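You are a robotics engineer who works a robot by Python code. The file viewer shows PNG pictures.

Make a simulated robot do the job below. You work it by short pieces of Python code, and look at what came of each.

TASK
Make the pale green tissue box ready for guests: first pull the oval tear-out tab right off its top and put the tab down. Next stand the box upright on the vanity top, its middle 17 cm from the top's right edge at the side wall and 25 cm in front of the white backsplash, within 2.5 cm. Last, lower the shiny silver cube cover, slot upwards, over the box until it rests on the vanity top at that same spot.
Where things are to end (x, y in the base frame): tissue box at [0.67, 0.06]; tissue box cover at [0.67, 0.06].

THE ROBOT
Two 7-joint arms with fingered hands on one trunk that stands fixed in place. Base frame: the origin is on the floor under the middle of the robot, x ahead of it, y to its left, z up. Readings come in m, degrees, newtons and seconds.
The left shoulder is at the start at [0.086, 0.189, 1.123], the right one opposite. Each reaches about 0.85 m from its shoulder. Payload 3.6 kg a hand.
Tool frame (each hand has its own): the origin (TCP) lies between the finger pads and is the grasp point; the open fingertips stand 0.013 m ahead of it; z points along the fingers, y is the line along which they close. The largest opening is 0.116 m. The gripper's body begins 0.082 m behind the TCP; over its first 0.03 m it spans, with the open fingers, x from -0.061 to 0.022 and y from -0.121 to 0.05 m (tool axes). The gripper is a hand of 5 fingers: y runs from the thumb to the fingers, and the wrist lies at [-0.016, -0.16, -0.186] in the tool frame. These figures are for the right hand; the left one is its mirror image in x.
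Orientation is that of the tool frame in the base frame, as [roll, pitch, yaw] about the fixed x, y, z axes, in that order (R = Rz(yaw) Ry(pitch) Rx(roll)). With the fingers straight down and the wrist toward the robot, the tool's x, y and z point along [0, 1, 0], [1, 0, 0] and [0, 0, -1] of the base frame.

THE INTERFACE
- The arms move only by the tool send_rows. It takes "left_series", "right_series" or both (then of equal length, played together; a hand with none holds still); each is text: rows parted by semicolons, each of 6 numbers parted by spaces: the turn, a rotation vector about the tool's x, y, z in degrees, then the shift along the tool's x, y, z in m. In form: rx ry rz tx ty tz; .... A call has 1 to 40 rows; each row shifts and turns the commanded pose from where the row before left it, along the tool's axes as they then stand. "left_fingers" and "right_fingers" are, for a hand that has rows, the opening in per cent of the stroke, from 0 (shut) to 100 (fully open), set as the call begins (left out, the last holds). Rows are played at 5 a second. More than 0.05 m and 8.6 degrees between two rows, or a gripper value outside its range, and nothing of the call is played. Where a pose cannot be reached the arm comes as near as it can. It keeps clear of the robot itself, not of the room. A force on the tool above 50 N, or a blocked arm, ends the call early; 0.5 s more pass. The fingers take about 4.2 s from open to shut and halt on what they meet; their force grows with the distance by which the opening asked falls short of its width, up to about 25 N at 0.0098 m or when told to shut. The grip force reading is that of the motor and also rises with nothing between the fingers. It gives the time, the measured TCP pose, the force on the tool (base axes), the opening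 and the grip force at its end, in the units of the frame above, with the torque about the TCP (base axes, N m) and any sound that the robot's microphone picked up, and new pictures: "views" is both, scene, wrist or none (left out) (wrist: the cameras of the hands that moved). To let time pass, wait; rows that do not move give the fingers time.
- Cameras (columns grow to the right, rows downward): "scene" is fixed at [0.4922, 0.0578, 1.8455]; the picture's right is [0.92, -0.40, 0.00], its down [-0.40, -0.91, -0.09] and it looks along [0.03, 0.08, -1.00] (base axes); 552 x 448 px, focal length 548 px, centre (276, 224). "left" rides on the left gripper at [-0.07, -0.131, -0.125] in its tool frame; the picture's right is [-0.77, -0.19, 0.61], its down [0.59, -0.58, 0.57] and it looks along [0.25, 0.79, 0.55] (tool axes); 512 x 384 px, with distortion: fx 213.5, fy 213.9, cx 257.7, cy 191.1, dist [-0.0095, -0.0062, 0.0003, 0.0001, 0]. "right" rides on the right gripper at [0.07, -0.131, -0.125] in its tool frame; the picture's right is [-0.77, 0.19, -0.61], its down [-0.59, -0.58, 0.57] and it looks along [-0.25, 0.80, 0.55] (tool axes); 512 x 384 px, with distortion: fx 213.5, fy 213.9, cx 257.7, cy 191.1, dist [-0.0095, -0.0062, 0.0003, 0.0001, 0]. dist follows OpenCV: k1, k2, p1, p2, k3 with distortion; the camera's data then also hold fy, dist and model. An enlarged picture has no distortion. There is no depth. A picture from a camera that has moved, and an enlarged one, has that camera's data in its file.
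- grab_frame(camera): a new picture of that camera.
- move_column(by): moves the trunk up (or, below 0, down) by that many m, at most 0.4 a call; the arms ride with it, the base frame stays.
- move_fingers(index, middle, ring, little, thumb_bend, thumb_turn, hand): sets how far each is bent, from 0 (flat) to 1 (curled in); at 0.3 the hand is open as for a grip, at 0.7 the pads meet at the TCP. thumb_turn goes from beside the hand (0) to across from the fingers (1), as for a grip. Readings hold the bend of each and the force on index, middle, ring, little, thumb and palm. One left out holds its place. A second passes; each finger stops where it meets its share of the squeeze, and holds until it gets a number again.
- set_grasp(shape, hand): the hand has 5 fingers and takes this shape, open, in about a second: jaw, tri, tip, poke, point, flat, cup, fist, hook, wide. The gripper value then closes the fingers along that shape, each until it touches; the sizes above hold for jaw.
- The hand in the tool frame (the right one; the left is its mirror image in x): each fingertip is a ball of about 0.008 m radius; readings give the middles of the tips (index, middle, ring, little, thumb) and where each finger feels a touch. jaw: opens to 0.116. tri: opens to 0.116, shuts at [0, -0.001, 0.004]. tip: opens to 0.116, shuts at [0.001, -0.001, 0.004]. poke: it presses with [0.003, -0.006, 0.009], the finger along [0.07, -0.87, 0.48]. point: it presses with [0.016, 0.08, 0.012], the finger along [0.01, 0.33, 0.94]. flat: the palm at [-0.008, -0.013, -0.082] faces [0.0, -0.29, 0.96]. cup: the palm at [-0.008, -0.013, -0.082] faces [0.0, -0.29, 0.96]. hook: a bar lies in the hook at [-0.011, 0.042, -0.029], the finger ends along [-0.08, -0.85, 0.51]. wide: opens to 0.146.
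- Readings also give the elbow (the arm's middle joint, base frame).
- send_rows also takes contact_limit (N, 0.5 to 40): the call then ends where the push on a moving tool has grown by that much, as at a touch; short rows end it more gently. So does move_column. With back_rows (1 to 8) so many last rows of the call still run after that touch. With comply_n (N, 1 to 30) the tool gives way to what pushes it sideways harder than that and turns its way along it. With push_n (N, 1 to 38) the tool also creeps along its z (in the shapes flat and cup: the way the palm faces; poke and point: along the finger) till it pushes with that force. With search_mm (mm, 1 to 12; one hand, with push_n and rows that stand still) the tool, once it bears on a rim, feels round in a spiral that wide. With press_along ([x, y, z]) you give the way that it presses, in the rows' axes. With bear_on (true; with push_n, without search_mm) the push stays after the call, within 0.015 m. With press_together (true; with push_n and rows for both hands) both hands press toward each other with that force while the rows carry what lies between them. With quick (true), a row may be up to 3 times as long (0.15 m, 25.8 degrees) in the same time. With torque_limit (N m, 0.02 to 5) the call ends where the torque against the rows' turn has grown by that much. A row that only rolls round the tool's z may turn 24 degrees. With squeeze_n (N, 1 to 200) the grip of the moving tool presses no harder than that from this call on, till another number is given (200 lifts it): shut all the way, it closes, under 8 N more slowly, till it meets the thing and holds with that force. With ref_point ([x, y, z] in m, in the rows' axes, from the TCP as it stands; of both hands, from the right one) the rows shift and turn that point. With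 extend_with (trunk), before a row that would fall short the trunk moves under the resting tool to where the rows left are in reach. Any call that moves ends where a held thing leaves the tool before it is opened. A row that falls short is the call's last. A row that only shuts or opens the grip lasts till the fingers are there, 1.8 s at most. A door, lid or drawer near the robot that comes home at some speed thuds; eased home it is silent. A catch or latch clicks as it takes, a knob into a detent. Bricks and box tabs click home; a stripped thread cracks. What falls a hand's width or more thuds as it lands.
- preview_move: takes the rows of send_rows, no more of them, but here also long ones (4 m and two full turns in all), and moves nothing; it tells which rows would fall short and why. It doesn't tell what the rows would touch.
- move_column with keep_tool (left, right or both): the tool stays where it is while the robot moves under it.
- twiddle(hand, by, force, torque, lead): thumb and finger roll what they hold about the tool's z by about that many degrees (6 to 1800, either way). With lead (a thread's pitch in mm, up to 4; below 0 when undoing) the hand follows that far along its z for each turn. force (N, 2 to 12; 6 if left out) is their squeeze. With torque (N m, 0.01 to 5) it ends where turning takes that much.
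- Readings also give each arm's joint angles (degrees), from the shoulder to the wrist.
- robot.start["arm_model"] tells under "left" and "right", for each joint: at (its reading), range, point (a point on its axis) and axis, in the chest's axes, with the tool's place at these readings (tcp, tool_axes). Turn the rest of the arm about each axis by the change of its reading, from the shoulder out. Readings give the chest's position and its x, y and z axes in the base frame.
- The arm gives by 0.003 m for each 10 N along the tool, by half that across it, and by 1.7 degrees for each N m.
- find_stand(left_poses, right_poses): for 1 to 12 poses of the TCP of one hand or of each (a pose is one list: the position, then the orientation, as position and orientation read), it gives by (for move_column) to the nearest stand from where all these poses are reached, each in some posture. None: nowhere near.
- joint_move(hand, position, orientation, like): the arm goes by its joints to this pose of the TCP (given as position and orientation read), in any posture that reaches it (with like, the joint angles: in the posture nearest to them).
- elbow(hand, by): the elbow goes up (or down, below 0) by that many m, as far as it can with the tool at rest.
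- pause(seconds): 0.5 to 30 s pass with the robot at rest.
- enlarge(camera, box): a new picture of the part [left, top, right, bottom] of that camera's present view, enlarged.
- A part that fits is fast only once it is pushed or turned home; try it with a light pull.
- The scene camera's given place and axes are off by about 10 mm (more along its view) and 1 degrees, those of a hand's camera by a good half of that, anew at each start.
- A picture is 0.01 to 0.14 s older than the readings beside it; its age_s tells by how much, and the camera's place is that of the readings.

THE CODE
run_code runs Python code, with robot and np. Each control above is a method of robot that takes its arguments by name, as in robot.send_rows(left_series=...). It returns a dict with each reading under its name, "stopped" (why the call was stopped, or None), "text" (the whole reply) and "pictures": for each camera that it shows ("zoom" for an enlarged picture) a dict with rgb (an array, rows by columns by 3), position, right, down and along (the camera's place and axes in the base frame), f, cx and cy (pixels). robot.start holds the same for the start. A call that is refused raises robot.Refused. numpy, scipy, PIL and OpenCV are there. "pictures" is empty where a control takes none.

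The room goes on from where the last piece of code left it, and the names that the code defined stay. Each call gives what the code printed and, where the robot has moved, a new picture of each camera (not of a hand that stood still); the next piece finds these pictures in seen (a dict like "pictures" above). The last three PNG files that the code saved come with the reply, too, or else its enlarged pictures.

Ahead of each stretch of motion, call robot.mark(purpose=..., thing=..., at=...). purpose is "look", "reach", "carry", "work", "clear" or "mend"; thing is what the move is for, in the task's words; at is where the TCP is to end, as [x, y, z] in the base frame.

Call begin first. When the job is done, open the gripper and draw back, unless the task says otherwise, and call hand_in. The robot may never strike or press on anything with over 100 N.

Request:
begin()

```text
The code runs in /workdir/runs/start0.
time_s: 0.0
left_position: [0.4869, 0.2725, 1.1883]
left_orientation: [179.9, 0.0, 90.1]
left_wrist_force: [0.1, -0.8, 0.0]
left_torque: [0.02, -0.01, 0.01]
left_grip_width: 0.1157
left_grip_force: 0.0
left_shape: jaw
left_bend: [0.3, 0.3, 0.3, 0.3, 0.3, 0.98]
left_finger forces: [0.0, 0.0, 0.1, 0.0, 0.0, 0.0]
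left_fingertips: [[-0.009, 0.0655, 0.005], [0.0109, 0.0656, 0.005], [0.0283, 0.0656, 0.0004], [0.0445, 0.065, -0.0194], [-0.0003, -0.0668, 0.0041]]
left_joint angles: [69.3, 75.6, 1.5, 117.4, 75.9, -111.4, 43.1]
left_elbow: [0.253, 0.4515, 1.1506]
right_position: [0.5214, -0.1104, 1.2157]
right_orientation: [179.9, 0.0, 90.0]
right_wrist_force: [-0.3, 0.3, -0.5]
right_torque: [-0.01, -0.01, 0.02]
right_grip_width: 0.1157
right_grip_force: 0.1
right_shape: jaw
right_bend: [0.3, 0.3, 0.3, 0.3, 0.3, 0.98]
right_finger forces: [0.0, 0.0, 0.1, 0.0, 0.1, 0.0]
right_fingertips: [[0.0096, 0.066, 0.0058], [-0.0098, 0.0662, 0.0052], [-0.0283, 0.066, 0.0], [-0.0447, 0.0669, -0.0201], [0.0005, -0.0669, 0.0037]]
right_joint angles: [99.5, 57.0, -29.4, 111.2, 68.5, -115.2, 61.4]
right_elbow: [0.3439, -0.3468, 1.2128]
trunk travel left (down, up): [-0.309, 0.454]
chest position: [0.0462, -0.0002, 1.1154]
chest axes: [[0.9884, 0.0004, -0.152], [-0.0004, 1.0, -0.0001], [0.152, 0.0002, 0.9884]]
at 0 s; pictures: scene, right, left
```

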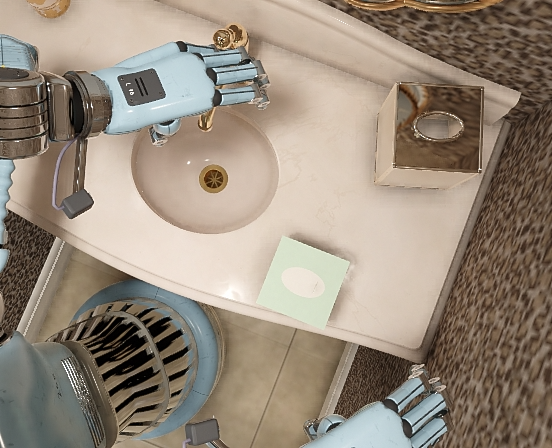

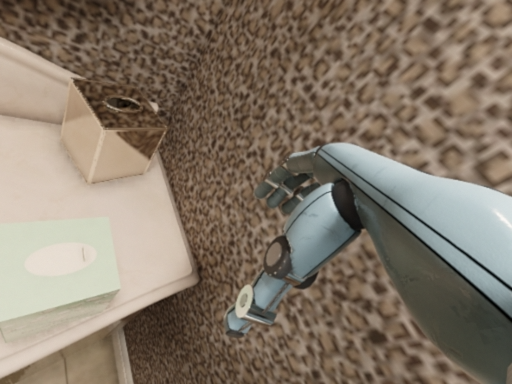

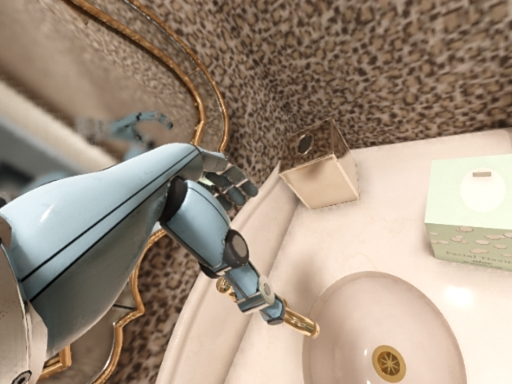

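```python
print(robot.start.keys())
print(robot.start['arm_model'])
for k,p in robot.start['pictures'].items():
    print(k,{a:b for a,b in p.items() if a!='rgb'})
from PIL import Image
z1=robot.enlarge(camera='scene',box=[240,220,370,340])
z2=robot.enlarge(camera='scene',box=[350,60,530,210])
z3=robot.enlarge(camera='right',box=[0,200,140,350])
for z in (z1,z2,z3):
    print({a:(b if a!='rgb' else b.shape) for a,b in z['pictures']['zoom'].items()})
```

```text
dict_keys(['stopped', 'text', 'time_s', 'left_position', 'left_orientation', 'left_wrist_force', 'left_torque', 'left_grip_width', 'left_grip_force', 'left_shape', 'left_bend', 'left_finger forces', 'left_fingertips', 'left_joint angles', 'left_elbow', 'right_position', 'right_orientation', 'right_wrist_force', 'right_torque', 'right_grip_width', 'right_grip_force', 'right_shape', 'right_bend', 'right_finger forces', 'right_fingertips', 'right_joint angles', 'right_elbow', 'trunk travel left (down, up)', 'chest position', 'chest axes', 'pictures', 'arm_model'])
{'left': {'at': [69.28, 75.59, 1.5, 117.41, 75.87, -111.36, 43.06], 'range': [[-66.0, 170.0], [-23.0, 147.0], [-147.0, 147.0], [2.0, 144.0], [-164.0, 164.0], [-115.0, 115.0], [-172.0, 172.0]], 'point': [[0.0196, 0.1244, 0.0001], [0.0384, 0.1886, 0.0125], [0.0842, 0.2699, 0.0195], [0.2009, 0.4519, 0.0623], [0.2245, 0.4122, 0.1472], [0.2381, 0.2877, 0.2978], [0.2841, 0.2878, 0.2676]], 'axis': [[0.0001, -0.9553, -0.2956], [0.3535, -0.2765, 0.8936], [-0.49, -0.8685, -0.0749], [0.8059, -0.4185, -0.4189], [-0.0696, 0.6356, -0.7689], [-0.3736, -0.7313, -0.5707], [-0.8361, -0.0009, 0.5485]], 'slides': [False, False, False, False, False, False, False], 'tcp': [0.4247, 0.2717, 0.138], 'tool_axes': [[-0.0013, 1.0, -0.0003], [0.9884, 0.0013, 0.1518], [0.1518, -0.0001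, -0.9884]]}, 'right': {'at': [99.51, 57.03, -29.44, 111.2, 68.54, -115.16, 61.44], 'range': [[-66.0, 170.0], [-23.0, 147.0], [-147.0, 147.0], [2.0, 144.0], [-164.0, 164.0], [-115.0, 115.0], [-172.0, 172.0]], 'point': [[0.0196, -0.1247, 0.0001], [0.0394, -0.1858, 0.0224], [0.1103, -0.2396, 0.0515], [0.2805, -0.3467, 0.1415], [0.2919, -0.2825, 0.2128], [0.2687, -0.1268, 0.3293], [0.3147, -0.1268, 0.2992]], 'axis': [[-0.0001, -0.9554, 0.2954], [0.1655, -0.2913, -0.9422], [0.7572, -0.5746, 0.3107], [-0.6316, -0.5229, 0.5724], [-0.1186, 0.7948, 0.5951], [0.4819, -0.478, 0.7344], [0.8362, 0.0005, -0.5484]], 'slides': [False, False, False, False, False, False, False], 'tcp': [0.4552, -0.1105, 0.1695], 'tool_axes': [[-0.0005, 1.0, 0.0001], [0.9884, 0.0005, 0.152], [0.152, 0.0002, -0.9884]]}}
scene {'position': array([0.4922, 0.0578, 1.8455]), 'right': array([ 0.9174, -0.398 ,  0.    ]), 'down': array([-0.3965, -0.9139, -0.0871]), 'along': array([ 0.0347,  0.0799, -0.9962]), 'f': 547.7, 'cx': 276.0, 'cy': 224.0, 'age_s': 0.104}
right {'position': array([ 0.3906, -0.0401,  1.3408]), 'right': array([ 0.1883, -0.7682,  0.612 ]), 'down': array([-0.576 , -0.5911, -0.5647]), 'along': array([ 0.7955, -0.2461, -0.5537]), 'f': 213.5, 'cx': 257.7, 'cy': 191.1, 'fy': 213.9, 'dist': array([-0.0095, -0.0062,  0.0003,  0.0001,  0.    ]), 'model': 'radial', 'age_s': 0.107}
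left {'position': array([0.356 , 0.2023, 1.3124]), 'right': array([-0.1847, -0.7701, -0.6106]), 'down': array([-0.5782,  0.5875, -0.5661]), 'along': array([ 0.7946,  0.2485, -0.5538]), 'f': 213.5, 'cx': 257.7, 'cy': 191.1, 'fy': 213.9, 'dist': array([-0.0095, -0.0062,  0.0003,  0.0001,  0.    ]), 'model': 'radial', 'age_s': 0.085}
{'position': array([0.4922, 0.0578, 1.8455]), 'right': array([ 0.9174, -0.398 ,  0.    ]), 'down': array([-0.3965, -0.9139, -0.0871]), 'along': array([ 0.0347,  0.0799, -0.9962]), 'f': 2044.7, 'cx': 167.7, 'cy': 14.9, 'age_s': 0.104, 'rgb': (448, 552, 3)}
{'position': array([0.4922, 0.0578, 1.8455]), 'right': array([ 0.9174, -0.398 ,  0.    ]), 'down': array([-0.3965, -0.9139, -0.0871]), 'along': array([ 0.0347,  0.0799, -0.9962]), 'f': 1635.8, 'cx': -213.8, 'cy': 489.8, 'age_s': 0.104, 'rgb': (448, 552, 3)}
{'position': array([ 0.3906, -0.0401,  1.3408]), 'right': array([ 0.1883, -0.7682,  0.612 ]), 'down': array([-0.576 , -0.5911, -0.5647]), 'along': array([ 0.7955, -0.2461, -0.5537]), 'f': 518.2, 'cx': 673.6, 'cy': -21.8, 'age_s': 0.107, 'rgb': (384, 512, 3)}
at 0 s; pictures: 002_zoom.png, 003_zoom.png, 004_zoom.png
```

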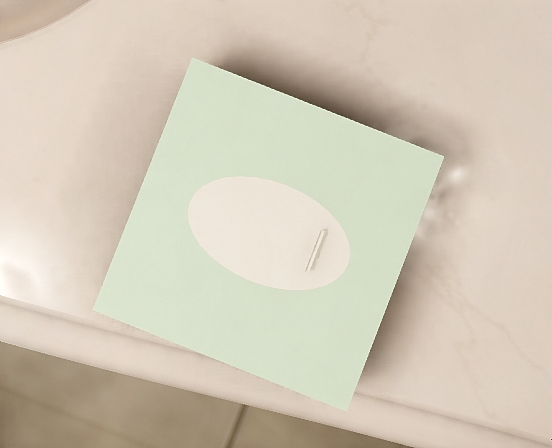

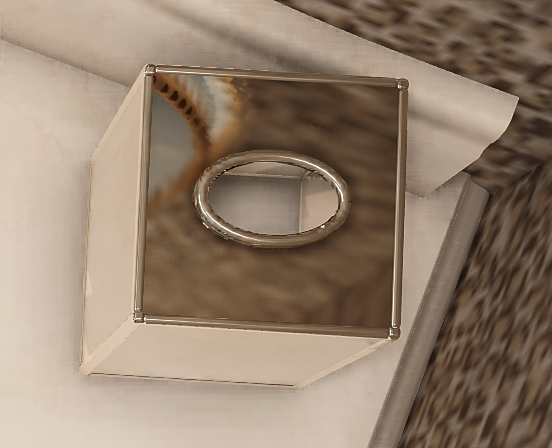

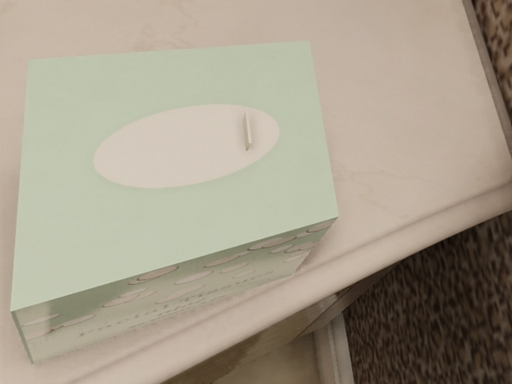

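```python
Z={}
Z['s_box']=z1['pictures']['zoom'];Z['s_cov']=z2['pictures']['zoom'];Z['r_box']=z3['pictures']['zoom']
def zoom(name,cam,box):
    Z[name]=robot.enlarge(camera=cam,box=box)['pictures']['zoom']; return Z[name]
zoom('l_box','left',[400,140,512,280])
zoom('l_cov','left',[260,110,380,220])
zoom('r_cov','right',[50,65,180,195]);
```

```text
at 0 s; pictures: 005_zoom.png, 006_zoom.png, 007_zoom.png
```

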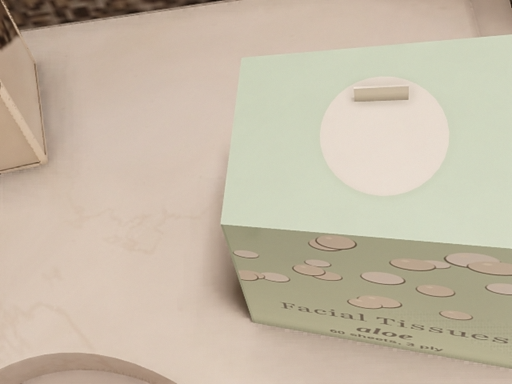

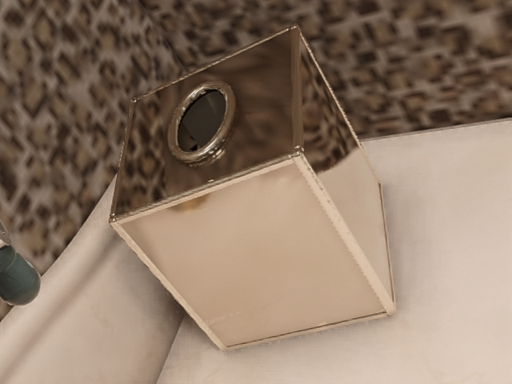

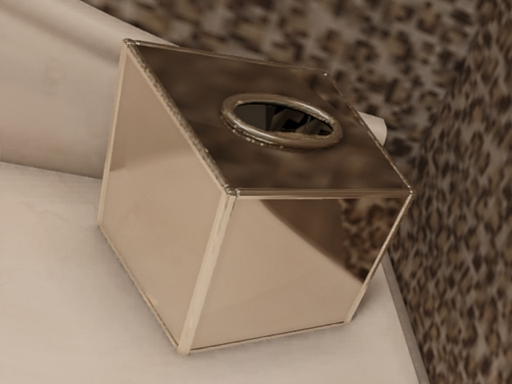

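```python
import cv2
np.set_printoptions(precision=4,suppress=True,linewidth=150)
def ray(p,u,v):
    if 'dist' in p and p.get('dist') is not None:
        K=np.array([[p['f'],0,p['cx']],[0,p.get('fy',p['f']),p['cy']],[0,0,1]])
        x,y=cv2.undistortPoints(np.array([[[u,v]]],float),K,np.array(p['dist'],float))[0,0]
    else:
        x=(u-p['cx'])/p['f'];y=(v-p['cy'])/p['f']
    d=x*np.array(p['right'])+y*np.array(p['down'])+np.array(p['along'])
    return np.array(p['position'],float),d/np.linalg.norm(d)
def tri(*obs):
    A=np.zeros((3,3));b=np.zeros(3);rs=[]
    for p,u,v in obs:
        if isinstance(p,str):p=Z[p]
        o,d=ray(p,u,v);M=np.eye(3)-np.outer(d,d);A+=M;b+=M@o;rs.append((o,M))
    X=np.linalg.solve(A,b)
    return X,np.array([np.linalg.norm(M@(X-o)) for o,M in rs])
def onz(p,u,v,z):
    if isinstance(p,str):p=Z[p]
    o,d=ray(p,u,v);return o+d*(z-o[2])/d[2]
def proj(p,X):
    if isinstance(p,str):p=Z[p]
    d=np.array(X)-p['position'];z=d@p['along'];x=d@p['right']/z;y=d@p['down']/z
    if p.get('dist') is not None:
        k=p['dist'];r2=x*x+y*y;s=1+k[0]*r2+k[1]*r2*r2;x*=s;y*=s
    return np.array([p['cx']+p['f']*x,p['cy']+p.get('fy',p['f'])*y])
print('box top BL',tri(('s_box',193,58),('r_box',29,60),('l_box',222,224)))
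print('box top BR',tri(('s_box',444,157),('r_box',309,41),('l_box',241,58)))
print('box top FR',tri(('s_box',348,411),('r_box',338,216)))
print('box top FL',tri(('s_box',94,310),('r_box',11,311)))
print('lip back top',tri(('s_box',325,230),('r_box',246,112),('l_box',353,88)))
print('lip front top',tri(('s_box',310,270),('r_box',250,147),('l_box',409,86)))
print('cov top BL',tri(('s_cov',149,69),('r_cov',127,41),('l_cov',113,219)))
print('cov top BR',tri(('s_cov',404,84),('r_cov',326,74),('l_cov',133,100)))
print('cov top FR',tri(('s_cov',395,333),('r_cov',411,194),('l_cov',296,27)))
print('cov top FL',tri(('s_cov',138,318),('r_cov',232,192),('l_cov',298,152)))
print('cov bot FL',tri(('s_cov',83,373),('r_cov',184,353),('l_cov',392,314)))
print('cov bot BL',tri(('s_cov',91,163),('r_cov',99,223),('l_cov',223,349)))
print('cov bot FR',tri(('s_cov',298,387),('r_cov',348,322)))
```

```text
box top BL (array([0.5212, 0.1158, 0.9751]), array([0.0102, 0.0093, 0.0061]))
box top BR (array([0.6059, 0.0339, 0.9697]), array([0.0088, 0.0074, 0.0059]))
box top FR (array([ 0.524 , -0.0524,  0.9542]), array([0.0065, 0.0065]))
box top FL (array([0.4371, 0.0304, 0.981 ]), array([0.0089, 0.0089]))
lip back top (array([0.545 , 0.0255, 0.9804]), array([0.0083, 0.0085, 0.0058]))
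lip front top (array([0.5322, 0.0113, 0.9771]), array([0.0072, 0.009 , 0.0058]))
cov top BL (array([0.775 , 0.2592, 1.0221]), array([0.0109, 0.0084, 0.0047]))
cov top BR (array([0.8963, 0.2008, 1.0181]), array([0.0107, 0.0076, 0.0053]))
cov top FR (array([0.8398, 0.0832, 1.0127]), array([0.0092, 0.0069, 0.0041]))
cov top FL (array([0.7195, 0.143 , 1.0176]), array([0.0097, 0.0067, 0.0051]))
cov bot FL (array([0.7235, 0.1443, 0.8381]), array([0.0125, 0.0083, 0.0079]))
cov bot BL (array([0.777 , 0.2617, 0.8498]), array([0.0133, 0.0099, 0.0078]))
cov bot FR (array([0.8392, 0.0785, 0.8428]), array([0.0086, 0.0086]))
at 0 s; pictures: none, as the robot has not moved
```

```python
from scipy.spatial.transform import Rotation as Rot
from PIL import ImageDraw
S0=robot.start
def pose(r,h):
    return np.array(r[h+'_position'],float),Rot.from_euler('xyz',r[h+'_orientation'],degrees=True).as_matrix()
def tips(r,h):
    p,R=pose(r,h);return p+np.array(r[h+'_fingertips'])@R.T
def show(p,pts,fn,scale=2,lines=()):
    if isinstance(p,str):p=Z[p]
    im=Image.fromarray(p['rgb']);im=im.resize((im.width*scale,im.height*scale),Image.BICUBIC);d=ImageDraw.Draw(im)
    for X in pts:
        u,v=(proj(p,X)+0.5)*scale;d.ellipse([u-3,v-3,u+3,v+3],outline='red')
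    for a,b in lines:
        d.line(list((proj(p,a)+0.5)*scale)+list((proj(p,b)+0.5)*scale),fill='red')
    im.save(fn)
zoom('s_lh','scene',[140,40,290,160]);zoom('s_rh','scene',[300,340,460,448]);zoom('r_h','right',[200,140,380,350])
show('s_lh',tips(S0,'left'),'a.png');show('s_rh',tips(S0,'right'),'b.png');show('r_h',tips(S0,'right'),'c.png')
```

```text
at 0 s; pictures: a.png, b.png, c.png
```

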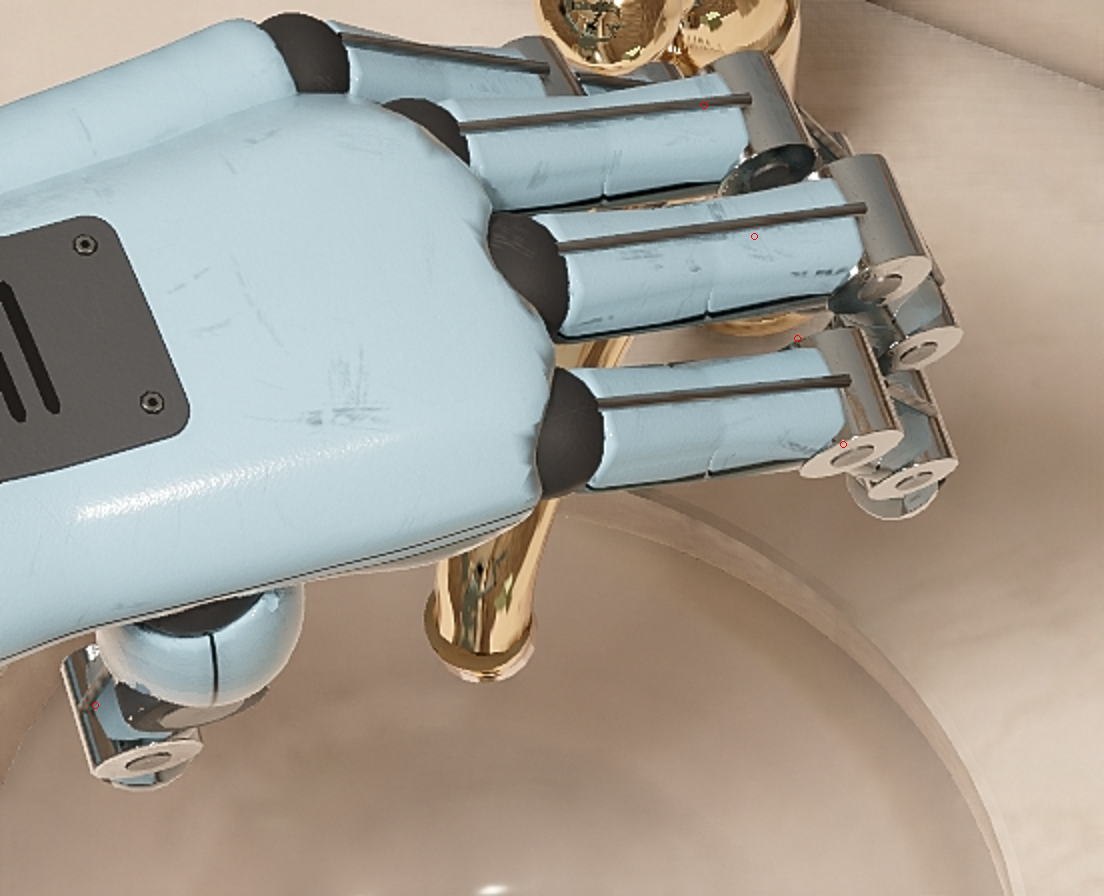

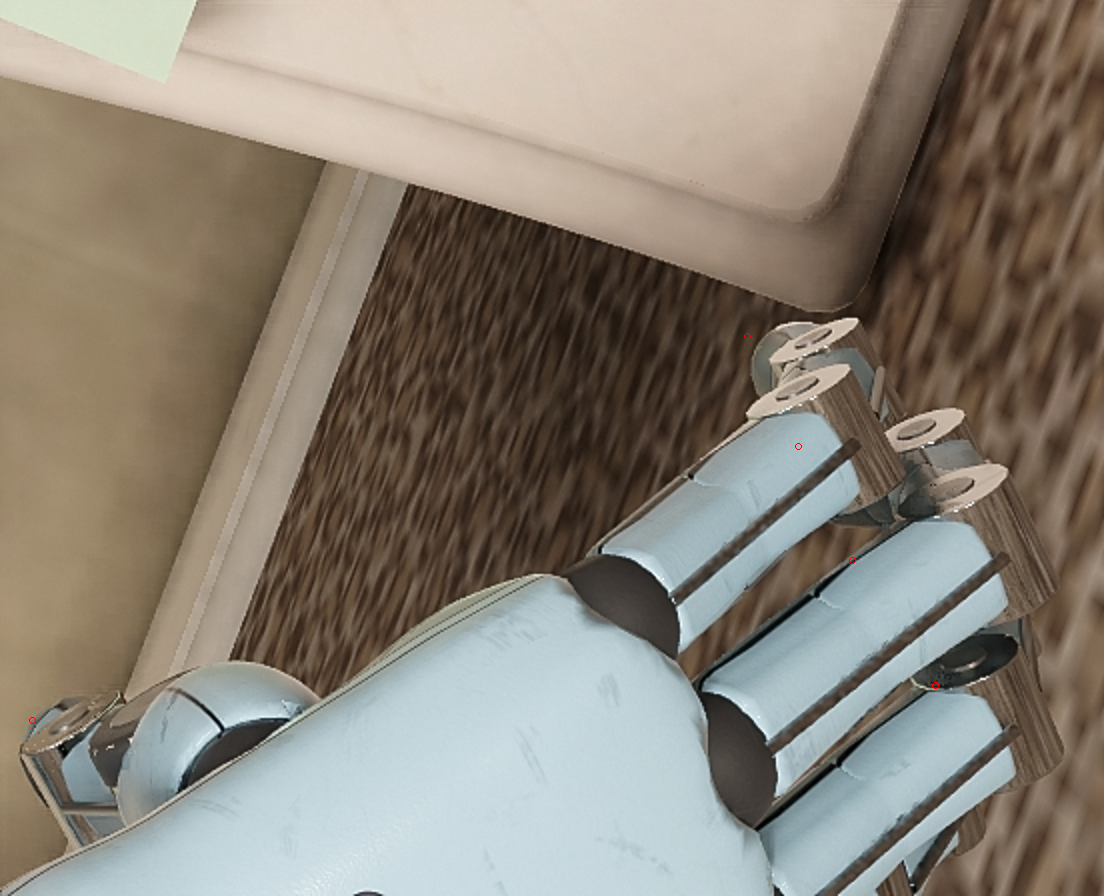

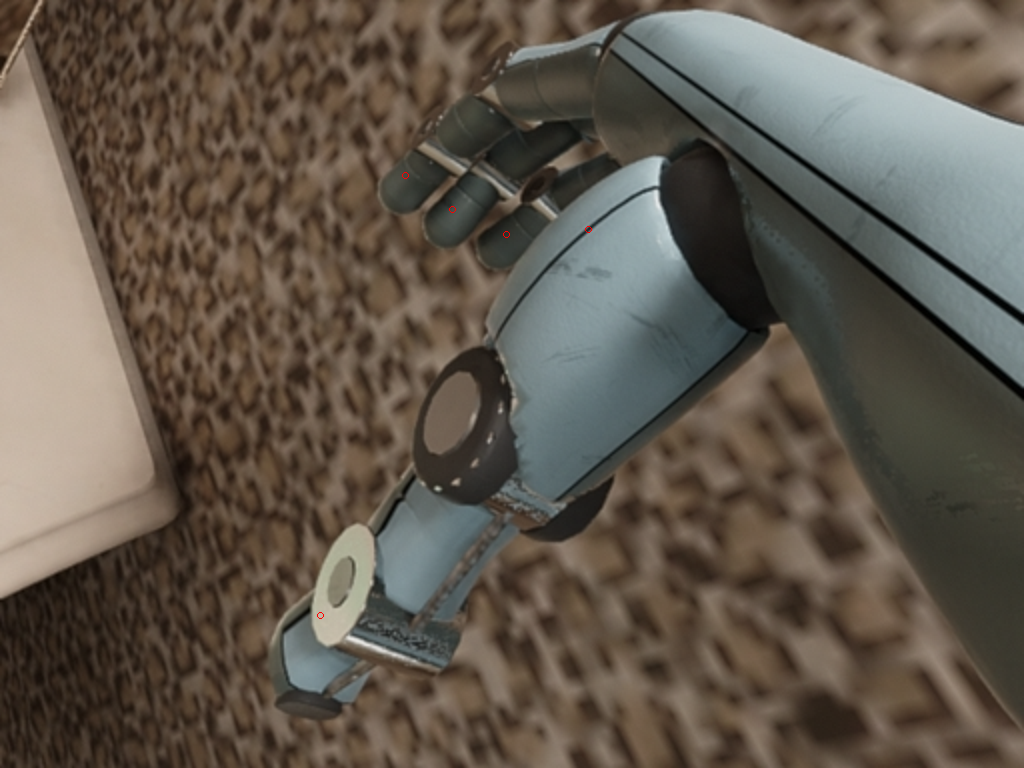

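```python
zoom('l_h','left',[140,140,320,350]);show('l_h',tips(S0,'left'),'a.png')
zoom('l_sink','left',[290,290,420,384]);show('l_sink',[],'b.png')
zoom('s_sink','scene',[160,100,270,200]);show('s_sink',[],'c.png')
```

```text
at 0 s; pictures: a.png, b.png, c.png
```

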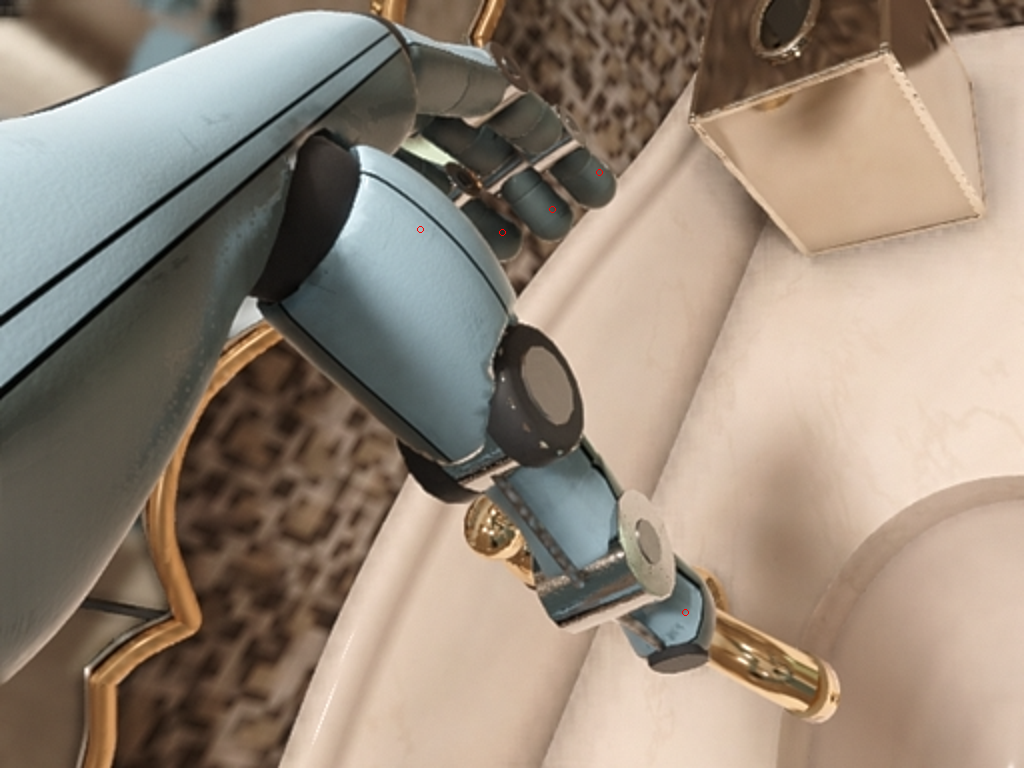

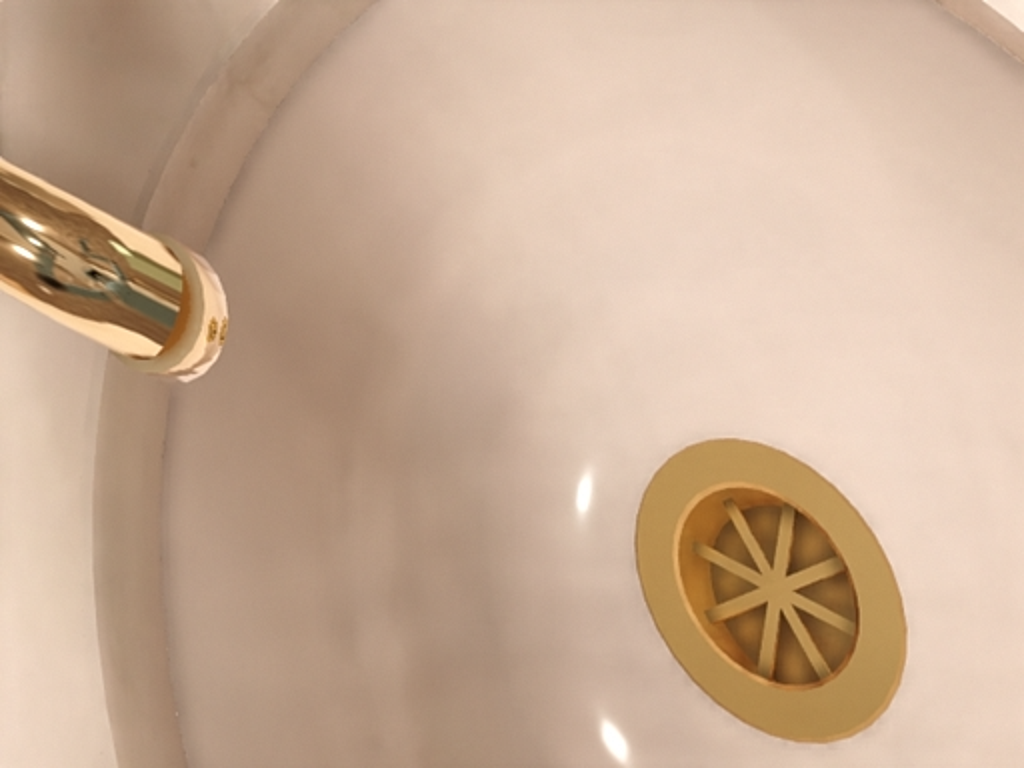

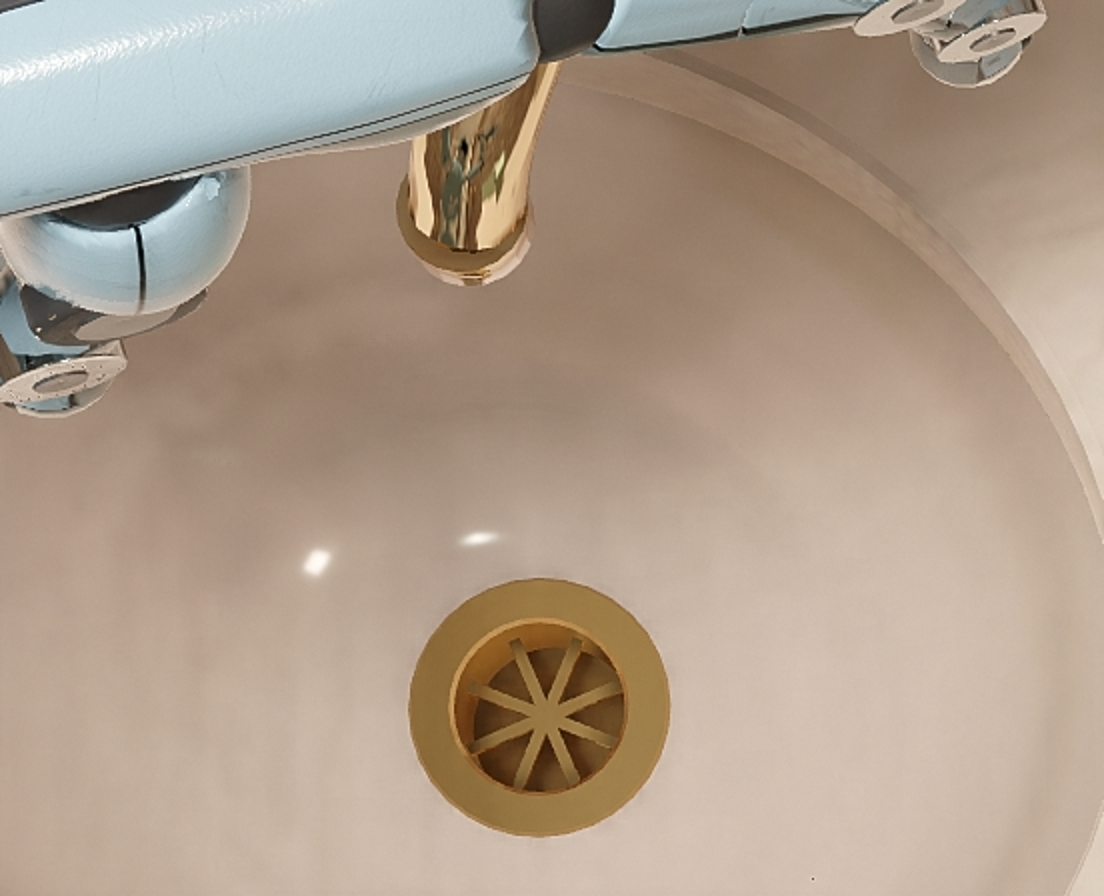

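```python
from scipy.optimize import least_squares
CAL={'s':np.zeros(6),'l':np.zeros(6),'r':np.zeros(6)}
def cc(name,cal=None):
    p=dict(Z[name]);c=(cal or CAL)[name[0]]
    R=np.array([p['right'],p['down'],p['along']]).T
    p['position']=np.array(p['position'])+R@c[3:]
    R=R@Rot.from_rotvec(c[:3]).as_matrix()
    p['right'],p['down'],p['along']=R.T
    return p
SG={'BL':(-1,1),'BR':(1,1),'FR':(1,-1),'FL':(-1,-1)}
def corner(x,y,yaw,a,b,z,n):
    s,t=SG[n];c,si=np.cos(yaw),np.sin(yaw)
    return np.array([x+c*s*a/2-si*t*b/2,y+si*s*a/2+c*t*b/2,z])
P={'zt':[0.85],'box':[0.522,0.032,-0.76],'bs':[0.115,0.115,0.127],'cov':[0.808,0.171,-0.45],'cs':[0.13,0.13,0.16],
   'lipB':[0.545,0.0255,0.98],'lipF':[0.532,0.011,0.98],'drain':[0.45,0.3,0.72],'s':[0]*6,'l':[0]*6,'r':[0]*6}
P={k:np.array(v,float) for k,v in P.items()}
def pt(P,n):
    if not isinstance(n,str):return n
    if n in P:return P[n]
    o,l,c=n.split('.')
    s=P['bs'] if o.startswith('box') else P['cs']
    return corner(*P[o],s[0],s[1],P['zt'][0]+(s[2] if l=='t' else 0),c)
OBS=[]
def ob(n,*l,sig=1.5):
    for c,u,v in l:OBS.append((n,c,np.array([u,v],float),sig))
ob('box.t.BL',('s_box',193,58),('r_box',29,60),('l_box',222,224))
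ob('box.t.BR',('s_box',444,157),('r_box',309,41),('l_box',241,58))
ob('box.t.FR',('s_box',348,411),('r_box',338,216))
ob('box.t.FL',('s_box',94,310),('r_box',11,311))
ob('box.b.FL',('r_box',33,363));ob('box.b.FR',('r_box',294,274));ob('box.b.BL',('l_box',252,320))
ob('lipB',('s_box',325,230),('r_box',246,112),('l_box',353,88),sig=2)
ob('lipF',('s_box',310,270),('r_box',250,147),('l_box',409,86),sig=2)
ob('cov.t.BL',('s_cov',149,69),('r_cov',127,41),('l_cov',113,219),sig=2)
ob('cov.t.BR',('s_cov',404,84),('r_cov',326,74),('l_cov',133,100),sig=2)
ob('cov.t.FR',('s_cov',395,333),('r_cov',411,194),('l_cov',296,27),sig=2)
ob('cov.t.FL',('s_cov',138,318),('r_cov',232,192),('l_cov',298,152),sig=2)
ob('cov.b.FL',('s_cov',85,372),('r_cov',184,351),('l_cov',390,314),sig=3)
ob('cov.b.BL',('s_cov',93,163),('r_cov',100,223),('l_cov',223,348),sig=3)
ob('cov.b.FR',('s_cov',298,385),('r_cov',347,321),sig=3)
ob('drain',('s_sink',272.5,358.5),('l_sink',388.5,294.5))
tl=tips(S0,'left');tr=tips(S0,'right')
ob(tl[0],('s_lh',446,237),('l_h',296,92),sig=3);ob(tl[1],('l_h',274,108),sig=3);ob(tl[4],('s_lh',71,371),('l_h',337,310),sig=5)
ob(tr[0],('s_rh',399,184),('r_h',201.5,94),sig=3);ob(tr[1],('r_h',223.5,111.5),sig=3);ob(tr[4],('s_rh',39,376),('r_h',157,329),sig=5)
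def BA(verbose=True):
    global P,CAL
    ks=list(P);ix=np.cumsum([0]+[len(P[k]) for k in ks])
    un=lambda x:{k:x[ix[i]:ix[i+1]] for i,k in enumerate(ks)}
    def f(x):
        Q=un(x);cams={c:cc(c,Q) for c in set(o[1] for o in OBS)}
        r=[(proj(cams[c],pt(Q,n))-uv)/s for n,c,uv,s in OBS]
        r.append(Q['s']/np.array([.012,.012,.012,.008,.008,.015]))
        for k in 'lr':r.append(Q[k]/np.array([.007]*3+[.004]*3))
        return np.concatenate(r)
    s=least_squares(f,np.concatenate([P[k] for k in ks]),x_scale=0.01,loss='soft_l1')
    P=un(s.x);CAL={k:P[k] for k in 'slr'};sd=un(np.sqrt(np.diag(np.linalg.inv(s.jac.T@s.jac))))
    if verbose:
        for k in ks:print(k,P[k],'+-',sd[k])
        r=f(s.x)
        for i,o in enumerate(OBS):
            if np.abs(r[2*i:2*i+2]).max()>1.5:print('res',o[0],o[1],r[2*i:2*i+2]*o[3])
BA()
Z['s0']=S0['pictures']['scene'];Z['r0']=S0['pictures']['right'];Z['l0']=S0['pictures']['left']
s0=cc('s0');zt=P['zt'][0]
for uv in [(503,120),(420,346),(460,235),(330,325),(250,302),(150,272),(60,232),(380,85),(300,55),(279,175),(205,234),(132,160)]:
    print(uv,onz(s0,*uv,zt))
```

```text
zt [0.8672] +- [0.0044]
box [ 0.5177  0.0353 -0.7841] +- [0.0013 0.0008 0.0038]
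bs [0.1126 0.1125 0.1243] +- [0.0007 0.0007 0.0024]
cov [ 0.7979  0.1693 -0.4733] +- [0.0028 0.0013 0.005 ]
cs [0.129  0.1293 0.1637] +- [0.0011 0.0011 0.0018]
lipB [0.5386 0.0278 1.0023] +- [0.0015 0.001  0.0032]
lipF [0.5259 0.0144 1.0006] +- [0.0015 0.0011 0.0034]
drain [0.4406 0.2961 0.7161] +- [0.0025 0.0036 0.0162]
s [ 0.0042 -0.0109  0.0008 -0.0008 -0.0022  0.0003] +- [0.0041 0.0056 0.0027 0.0038 0.003  0.0019]
l [ 0.0043  0.009  -0.0105 -0.0004 -0.0026 -0.0062] +- [0.0051 0.0047 0.0037 0.0016 0.0017 0.0018]
r [ 0.0022  0.0053  0.0087 -0.0002 -0.004   0.0056] +- [0.0036 0.0034 0.0036 0.0013 0.0013 0.0017]
res cov.b.FL l_cov [ 2.2483 -4.678 ]
(503, 120) [0.9721 0.1563 0.8672]
(420, 346) [ 0.6644 -0.151   0.8672]
(460, 235) [ 0.8115 -0.0023  0.8672]
(330, 325) [ 0.5345 -0.0553  0.8672]
(250, 302) [0.4208 0.0377 0.8672]
(150, 272) [0.2779 0.1574 0.8672]
(60, 232) [0.1561 0.2883 0.8672]
(380, 85) [0.7948 0.3053 0.8672]
(300, 55) [0.6835 0.4163 0.8672]
(279, 175) [0.5587 0.2261 0.8672]
(205, 234) [0.3943 0.1809 0.8672]
(132, 160) [0.3246 0.3583 0.8672]
at 0 s; pictures: none, as the robot has not moved
```

```python
U=np.array([1,-1,0])/2**.5;W=np.array([1,1,0])/2**.5;EZ=np.array([0,0,1.])
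def uw(X):return np.array([X@U,X@W,X[2]])
def B(u,w,z):return u*U+w*W+z*EZ
def tric(*o):return tri(*[(cc(c),u,v) for c,u,v in o])
pl,Rl=pose(S0,'left')
for n,a,b in [('thIP',(149,761),(649,541)),('thMCP',(200,715),(548,385)),('DIP',(914,479),(575,130)),('PIP',(852,455),(510,65))]:
    X,e=tric(('s_lh',a[0]/2,a[1]/2),('l_h',b[0]/2,b[1]/2));print(n,Rl.T@(X-pl),e)
X,e=tric(('s_sink',233,112),('l_sink',90,157));print('spout',X,uw(X),e)
X,e=tric(('s_lh',304,0),('l_h',247,263));print('handle',X,uw(X),e)
def mk(y,z):
    y=np.array(y,float);z=np.array(z,float);y/=np.linalg.norm(y);z=z-y*(y@z);z/=np.linalg.norm(z);return np.array([np.cross(y,z),y,z]).T
def eul(R):return list(Rot.from_matrix(R).as_euler('xyz',degrees=True))
def hd(a):return np.array([np.cos(np.radians(a)),np.sin(np.radians(a)),0])
def PL(p,R):return [float(v) for v in list(p)+eul(R)]
th=np.radians(20);Rbox=mk(U,W*np.cos(th)-EZ*np.sin(th));Rlip=mk(U,-EZ);Rcov=mk(hd(-27),-EZ)
print(robot.find_stand(left_poses=[PL([0.532,0.021,1.003],Rlip),PL(B(.31,.62,.88),mk(hd(-15),-EZ))],right_poses=[PL(B(.341,.3,.95),Rbox),PL(B(.341,.375,.93),Rbox),PL(B(.431,.5,.93),Rbox)])['text'])
print(robot.find_stand(left_poses=[PL([0.798,0.169,1.005],Rcov)])['text'])
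print(robot.find_stand(left_poses=[PL([0.798,0.169,1.005],Rcov),PL([0.79,0.16,1.15],Rcov),PL([0.67,0.06,1.15],Rlip),PL([0.67,0.06,1.005],Rlip)])['text'])
AM=S0['arm_model']
def fk(h,q,r):
    m=AM[h];pts=np.array(m['point']+[m['tcp']]);ax=np.array(m['axis']);R=np.array(m['tool_axes']).T
    for i in range(7):
        T=Rot.from_rotvec(ax[i]/np.linalg.norm(ax[i])*np.radians(q[i]-m['at'][i])).as_matrix()
        pts[i+1:]=(pts[i+1:]-pts[i])@T.T+pts[i];ax[i+1:]=ax[i+1:]@T.T;R=T@R
    C=np.array(r['chest axes']).T
    return pts@C.T+np.array(r['chest position']),C@R
def ik(h,p,R,q0,r,wq=1e-4,ez=None):
    lo,hi=np.array(AM[h]['range']).T;q0=np.clip(q0,lo+.01,hi-.01)
    def f(q):
        pts,Rq=fk(h,q,r);e=[pts[-1]-p,0.2*Rot.from_matrix(Rq@R.T).as_rotvec(),wq*(q-q0)*.1]
        if ez is not None:e.append([0.05*(pts[3][2]-ez)])
        return np.concatenate(e)
    s=least_squares(f,q0,bounds=(lo,hi));return s.x,np.linalg.norm(s.fun[:6])
def interp(p0,R0,p1,R1,t):
    return p0+(p1-p0)*t,R0@Rot.from_rotvec(Rot.from_matrix(R0.T@R1).as_rotvec()*t).as_matrix()
pr,Rr=pose(S0,'right');q=np.array(S0['right_joint angles'])
for t in np.linspace(0,1,11):
    p,R=interp(pr,Rr,B(.341,.29,.96),Rbox,t);q,e=ik('right',p,R,q,S0);pts,_=fk('right',q,S0);print(round(t,1),q.round(0),round(e,4),'elb',uw(pts[3]),'wr',uw(pts[5]))
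```

```text
thIP [-0.0111 -0.0654 -0.0177] [0.0002 0.0002]
thMCP [-0.017  -0.052  -0.0484] [0.0004 0.0004]
DIP [-0.017   0.0671 -0.0137] [0.0001 0.0001]
PIP [-0.0201  0.0565 -0.0482] [0. 0.]
spout [0.4742 0.3352 0.9608] [0.0983 0.5724 0.9608] [0.0003 0.0003]
handle [0.5491 0.4103 1.0712] [0.0982 0.6784 1.0712] [0.0006 0.0006]
by: 0.1
by: None
by: None
0.0 [ 100.   57.  -30.  111.   69. -115.   62.] 0.0 elb [ 0.4888 -0.0021  1.215 ] wr [0.3448 0.1658 1.4017]
0.1 [  94.   58.  -28.  120.   67. -113.   73.] 0.0 elb [ 0.4965 -0.0122  1.1913] wr [0.3339 0.1518 1.3658]
0.2 [  88.   58.  -26.  128.   63. -113.   84.] 0.0 elb [ 0.5016 -0.0192  1.1663] wr [0.3216 0.1391 1.3284]
0.3 [  83.   58.  -25.  136.   58. -112.   95.] 0.0 elb [ 0.5043 -0.0233  1.1405] wr [0.3079 0.1281 1.2898]
0.4 [  78.   56.  -27.  143.   51. -113.  105.] 0.0 elb [ 0.5044 -0.0237  1.1135] wr [0.2928 0.1188 1.2502]
0.5 [  75.   53.  -30.  144.   45. -115.  113.] 0.0166 elb [ 0.5009 -0.0125  1.0925] wr [0.2858 0.1275 1.2264]
0.6 [  76.   51.  -38.  144.   40. -115.  124.] 0.0354 elb [ 0.4987 -0.0027  1.0904] wr [0.2747 0.1433 1.2013]
0.7 [  89.   52.  -62.  144.   37. -115.  150.] 0.0499 elb [0.4938 0.023  1.1393] wr [0.2426 0.1649 1.1621]
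0.8 [  97.   48.  -83.  144.   28. -115.  172.] 0.0548 elb [0.4812 0.0534 1.1611] wr [0.2222 0.1701 1.1057]
0.9 [ -7. -23. -39. 144. -51. -61.  73.] 0.0272 elb [ 0.0481 -0.0289  0.8364] wr [0.1841 0.1361 1.0315]
1.0 [-21. -23. -41. 144. -48. -47.  80.] 0.0093 elb [ 0.007  -0.0653  0.8537] wr [0.1752 0.1188 1.0006]
at 0 s; pictures: scene
```

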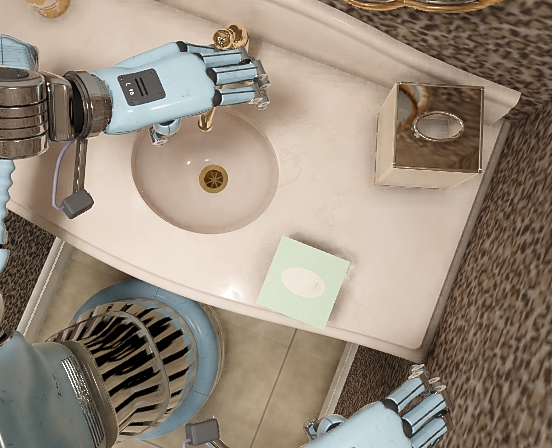

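```python
ql=np.array(S0['left_joint angles'])
for e in (2,5,10,20,30,40):
    q=ql.copy();q[3]=e;pts,_=fk('left',q,S0);print(e,np.linalg.norm(pts[5]-pts[1]),pts[1])
q,e=ik('left',np.array([0.798,0.169,1.005]),Rcov,ql,S0);print(q,e,fk('left',q,S0)[0])
for x in (0.80,0.79,0.78,0.77,0.76,0.74):
    print(x,[robot.find_stand(left_poses=[PL([x,0.169,z],Rcov)])['by'] for z in (0.65,0.75,0.85,0.95,1.005,1.15,1.3)])
```

```text
2 0.6009902050510401 [0.086  0.1884 1.1219]
5 0.602036787820726 [0.086  0.1884 1.1219]
10 0.6028653929791629 [0.086  0.1884 1.1219]
20 0.6010857449748035 [0.086  0.1884 1.1219]
30 0.5947385412242447 [0.086  0.1884 1.1219]
40 0.5838722551684258 [0.086  0.1884 1.1219]
[ 83.8826  36.0239 -21.0389  40.9715  60.8383 -66.1425 -18.9673] 1.3401808568832392e-05 [[0.0655 0.1242 1.1125]
 [0.0879 0.1869 1.1264]
 [0.1749 0.2187 1.113 ]
 [0.3876 0.2754 1.103 ]
 [0.4828 0.2825 1.1184]
 [0.6627 0.2562 1.1913]
 [0.6991 0.2376 1.1544]
 [0.798  0.169  1.005 ]]
0.8 [-0.3, -0.3, -0.2, -0.2, None, None, None]
0.79 [-0.3, -0.3, -0.2, -0.1, -0.1, None, None]
0.78 [-0.3, -0.3, -0.2, -0.1, -0.1, None, None]
0.77 [-0.2, -0.2, -0.2, -0.1, -0.1, None, None]
0.76 [-0.2, -0.2, -0.2, -0.1, -0.1, None, None]
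0.74 [-0.2, -0.2, -0.2, -0.1, -0.1, 0.1, 0.3]
at 0 s; pictures: scene
```

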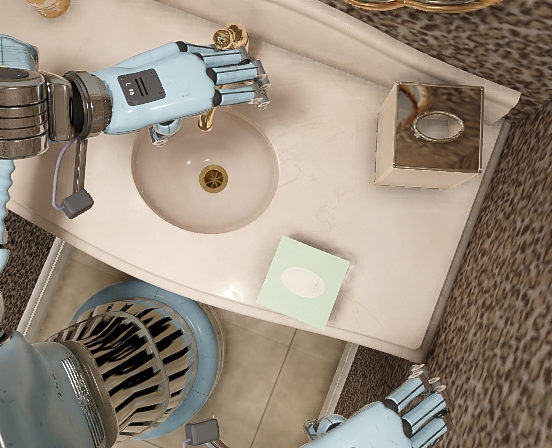

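```python
rng=np.random.default_rng(0)
def scan(h,p,R,r,n=40):
    lo,hi=np.array(AM[h]['range']).T;out=[]
    for i in range(n):
        q,e=ik(h,p,R,rng.uniform(lo,hi),r)
        if e<0.002:
            pts,_=fk(h,q,r);out.append((pts[3],q,pts[5]))
    out.sort(key=lambda a:a[0][1]);return out
def Rb(t):
    t=np.radians(t);return mk(U,W*np.cos(t)-EZ*np.sin(t))
for t in (15,35):
  for nm,p in (('grasp',B(.341,.36,.945)),('target',B(.431,.485,.945))):
    o=scan('right',p,Rb(t),S0);print(t,nm,len(o), o[0][2] if o else None)
    for e,q,w in o[::max(1,len(o)//7)]:print('   ',e.round(3),round(e@U,3),q.round(0))
def rows_between(p0,R0,p1,R1):
    return np.r_[np.degrees(Rot.from_matrix(R0.T@R1).as_rotvec()),R0.T@(p1-p0)]
def ser(rows):return '; '.join(' '.join('%.5f'%v for v in r) for r in rows)
def prev(h,r,poses):
    p,R=pose(r,h);rows=[]
    for p1,R1 in poses:
        p1=np.array(p1,float);rows.append(rows_between(p,R,p1,R1));p,R=p1,R1
    return robot.preview_move(**{h+'_series':ser(rows)})
o=prev('right',S0,[(B(.341,.29,.99),Rb(30)),(B(.341,.36,.945),Rb(30)),(B(.431,.485,.945),Rb(30))]);print(o)
o=prev('left',S0,[([.798,.169,1.08],Rcov),([.798,.169,1.005],Rcov),([.798,.169,1.06],Rcov),([.78,.18,1.15],Rcov),([.67,.06,1.15],Rlip),([.67,.06,1.005],Rlip)]);print(o)
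```

```text
15 grasp 21 [ 0.2523 -0.0037  0.9775]
    [ 0.314 -0.282  0.927] 0.422 [  55.   30.  -75.  134.  -32. -113.  158.]
    [ 0.328 -0.281  0.944] 0.43 [ 59.  31. -78. 134. 151. 115. -18.]
    [ 0.28  -0.278  0.891] 0.395 [ 46.  27. -68. 134. 142. 107. -31.]
    [ 0.09  -0.166  0.801] 0.181 [  9.  -1. -43. 132. -53. -69. 115.]
    [ 0.386 -0.118  1.208] 0.356 [ 118.   16. -126.  133. -150.  115.   59.]
    [ 0.38  -0.105  1.217] 0.343 [ 120.   14. -128.  133. -148.  113.   62.]
    [ 0.004 -0.055  0.838] 0.042 [-10. -23. -36. 131. -52. -45.  93.]
15 target 34 [0.4043 0.0211 0.9775]
    [ 0.366 -0.265  1.004] 0.446 [ 71.  32. -75. 106. -13. -91. 172.]
    [ 0.358 -0.264  0.986] 0.44 [ 67.  30. -70. 106. 164.  90. -12.]
    [ 0.297 -0.234  0.893] 0.376 [ 49.  19. -48. 105. -30. -80. 145.]
    [ 0.398 -0.184  1.181] 0.412 [ 109.   27. -118.  106. -164.   90.   35.]
    [ 0.389 -0.145  1.214] 0.378 [ 117.   21. -128.  106. -157.   86.   45.]
    [ 0.193 -0.115  0.833] 0.218 [ 30.  -9. -22. 104. 135.  57. -66.]
    [ 0.161 -0.059  0.843] 0.156 [ 25. -22. -14. 104. -47. -47. 102.]
    [ 0.159 -0.055  0.844] 0.151 [ 25. -23. -13. 104. -47. -46. 101.]
    [ 0.159 -0.054  0.845] 0.151 [ 25. -23. -13. 104. -47. -46. 101.]
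35 grasp 25 [0.268  0.0121 1.0386]
    [ 0.269 -0.222  0.868] 0.347 [  43.   15.  -53.  134.  -31. -115.  117.]
    [ 0.399 -0.21   1.171] 0.43 [ 105.   31. -102.  135. -149.  115.   18.]
    [ 0.245 -0.206  0.85 ] 0.319 [ 38.  11. -50. 134. 144. 111. -69.]
    [ 0.394 -0.189  1.204] 0.412 [ 112.   29. -108.  135. -144.  111.   26.]
    [ 0.185 -0.16   0.822] 0.244 [  27.    0.  -43.  134.  -44. -100.   98.]
    [ 0.355 -0.112  1.285] 0.33 [ 132.   19. -123.  135. -133.   94.   44.]
    [ 0.078 -0.055  0.831] 0.094 [   7.  -23.  -37.  133.  126.   76. -102.]
    [ 0.077 -0.054  0.832] 0.092 [  7. -23. -37. 133. -54. -76.  77.]
    [ 0.293 -0.034  1.323] 0.231 [ 147.    6. -134.  134.   52.  -77. -121.]
35 target 26 [0.42   0.0368 1.0385]
    [ 0.381 -0.25   1.033] 0.446 [ 77.  30. -69. 105.   6. -97. 152.]
    [ 0.395 -0.246  1.096] 0.453 [  89.   34.  -83.  105. -164.   94.  -14.]
    [ 0.395 -0.246  1.096] 0.453 [  89.   34.  -83.  105. -164.   94.  -14.]
    [ 0.397 -0.241  1.116] 0.451 [ 93.  34. -88. 106.  19. -93. 170.]
    [ 0.345 -0.228  0.949] 0.405 [ 61.  21. -51. 105. -10. -96. 132.]
    [ 0.394 -0.202  1.2  ] 0.422 [ 111.   31. -108.  105.   31.  -85. -172.]
    [ 0.308 -0.192  0.9  ] 0.354 [ 52.  11. -39. 104. -21. -92. 118.]
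    [ 0.264 -0.137  0.868] 0.283 [ 44.  -2. -27. 104. -33. -84. 103.]
    [ 0.316 -0.039  1.298] 0.251 [ 141.    5. -147.  104. -130.   54.   44.]
{'stopped': None, 'text': 'right hand would fall short: row 1, 2, 3 (row 1: joint 4, 6 at its end (1 is at the shoulder); short by 0.13 m and 38.0 degrees; another posture of the arm reaches the last pose; with extend_with the robot looks for a place from which the rows are in reach)\nright fingertips at the last pose, as now bent (base frame): [[0.7, -0.002, 0.949], [0.694, -0.009, 0.933], [0.684, -0.018, 0.919], [0.666, -0.036, 0.916], [0.602, 0.088, 0.942]]', 'right hand would fall short': 'row 1, 2, 3 (row 1: joint 4, 6 at its end (1 is at the shoulder); short by 0.13 m and 38.0 degrees; another posture of the arm reaches the last pose; with extend_with the robot looks for a place from which the rows are in reach)', 'right fingertips at the last pose, as now bent (base frame)': [[0.7, -0.002, 0.949], [0.694, -0.009, 0.933], [0.684, -0.018, 0.919], [0.666, -0.036, 0.916], [0.602, 0.088, 0.942]], 'pictures': {}}
{'stopped': None, 'text': 'every row is in reach\nleft fingertips at the last pose, as now bent (base frame): [[0.71, 0.006, 0.999], [0.723, 0.02, 0.999], [0.736, 0.032, 1.004], [0.747, 0.044, 1.024], [0.622, 0.107, 1.001]]', 'every row is in reach': '', 'left fingertips at the last pose, as now bent (base frame)': [[0.71, 0.006, 0.999], [0.723, 0.02, 0.999], [0.736, 0.032, 1.004], [0.747, 0.044, 1.024], [0.622, 0.107, 1.001]], 'pictures': {}}
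at 0 s; pictures: scene
```

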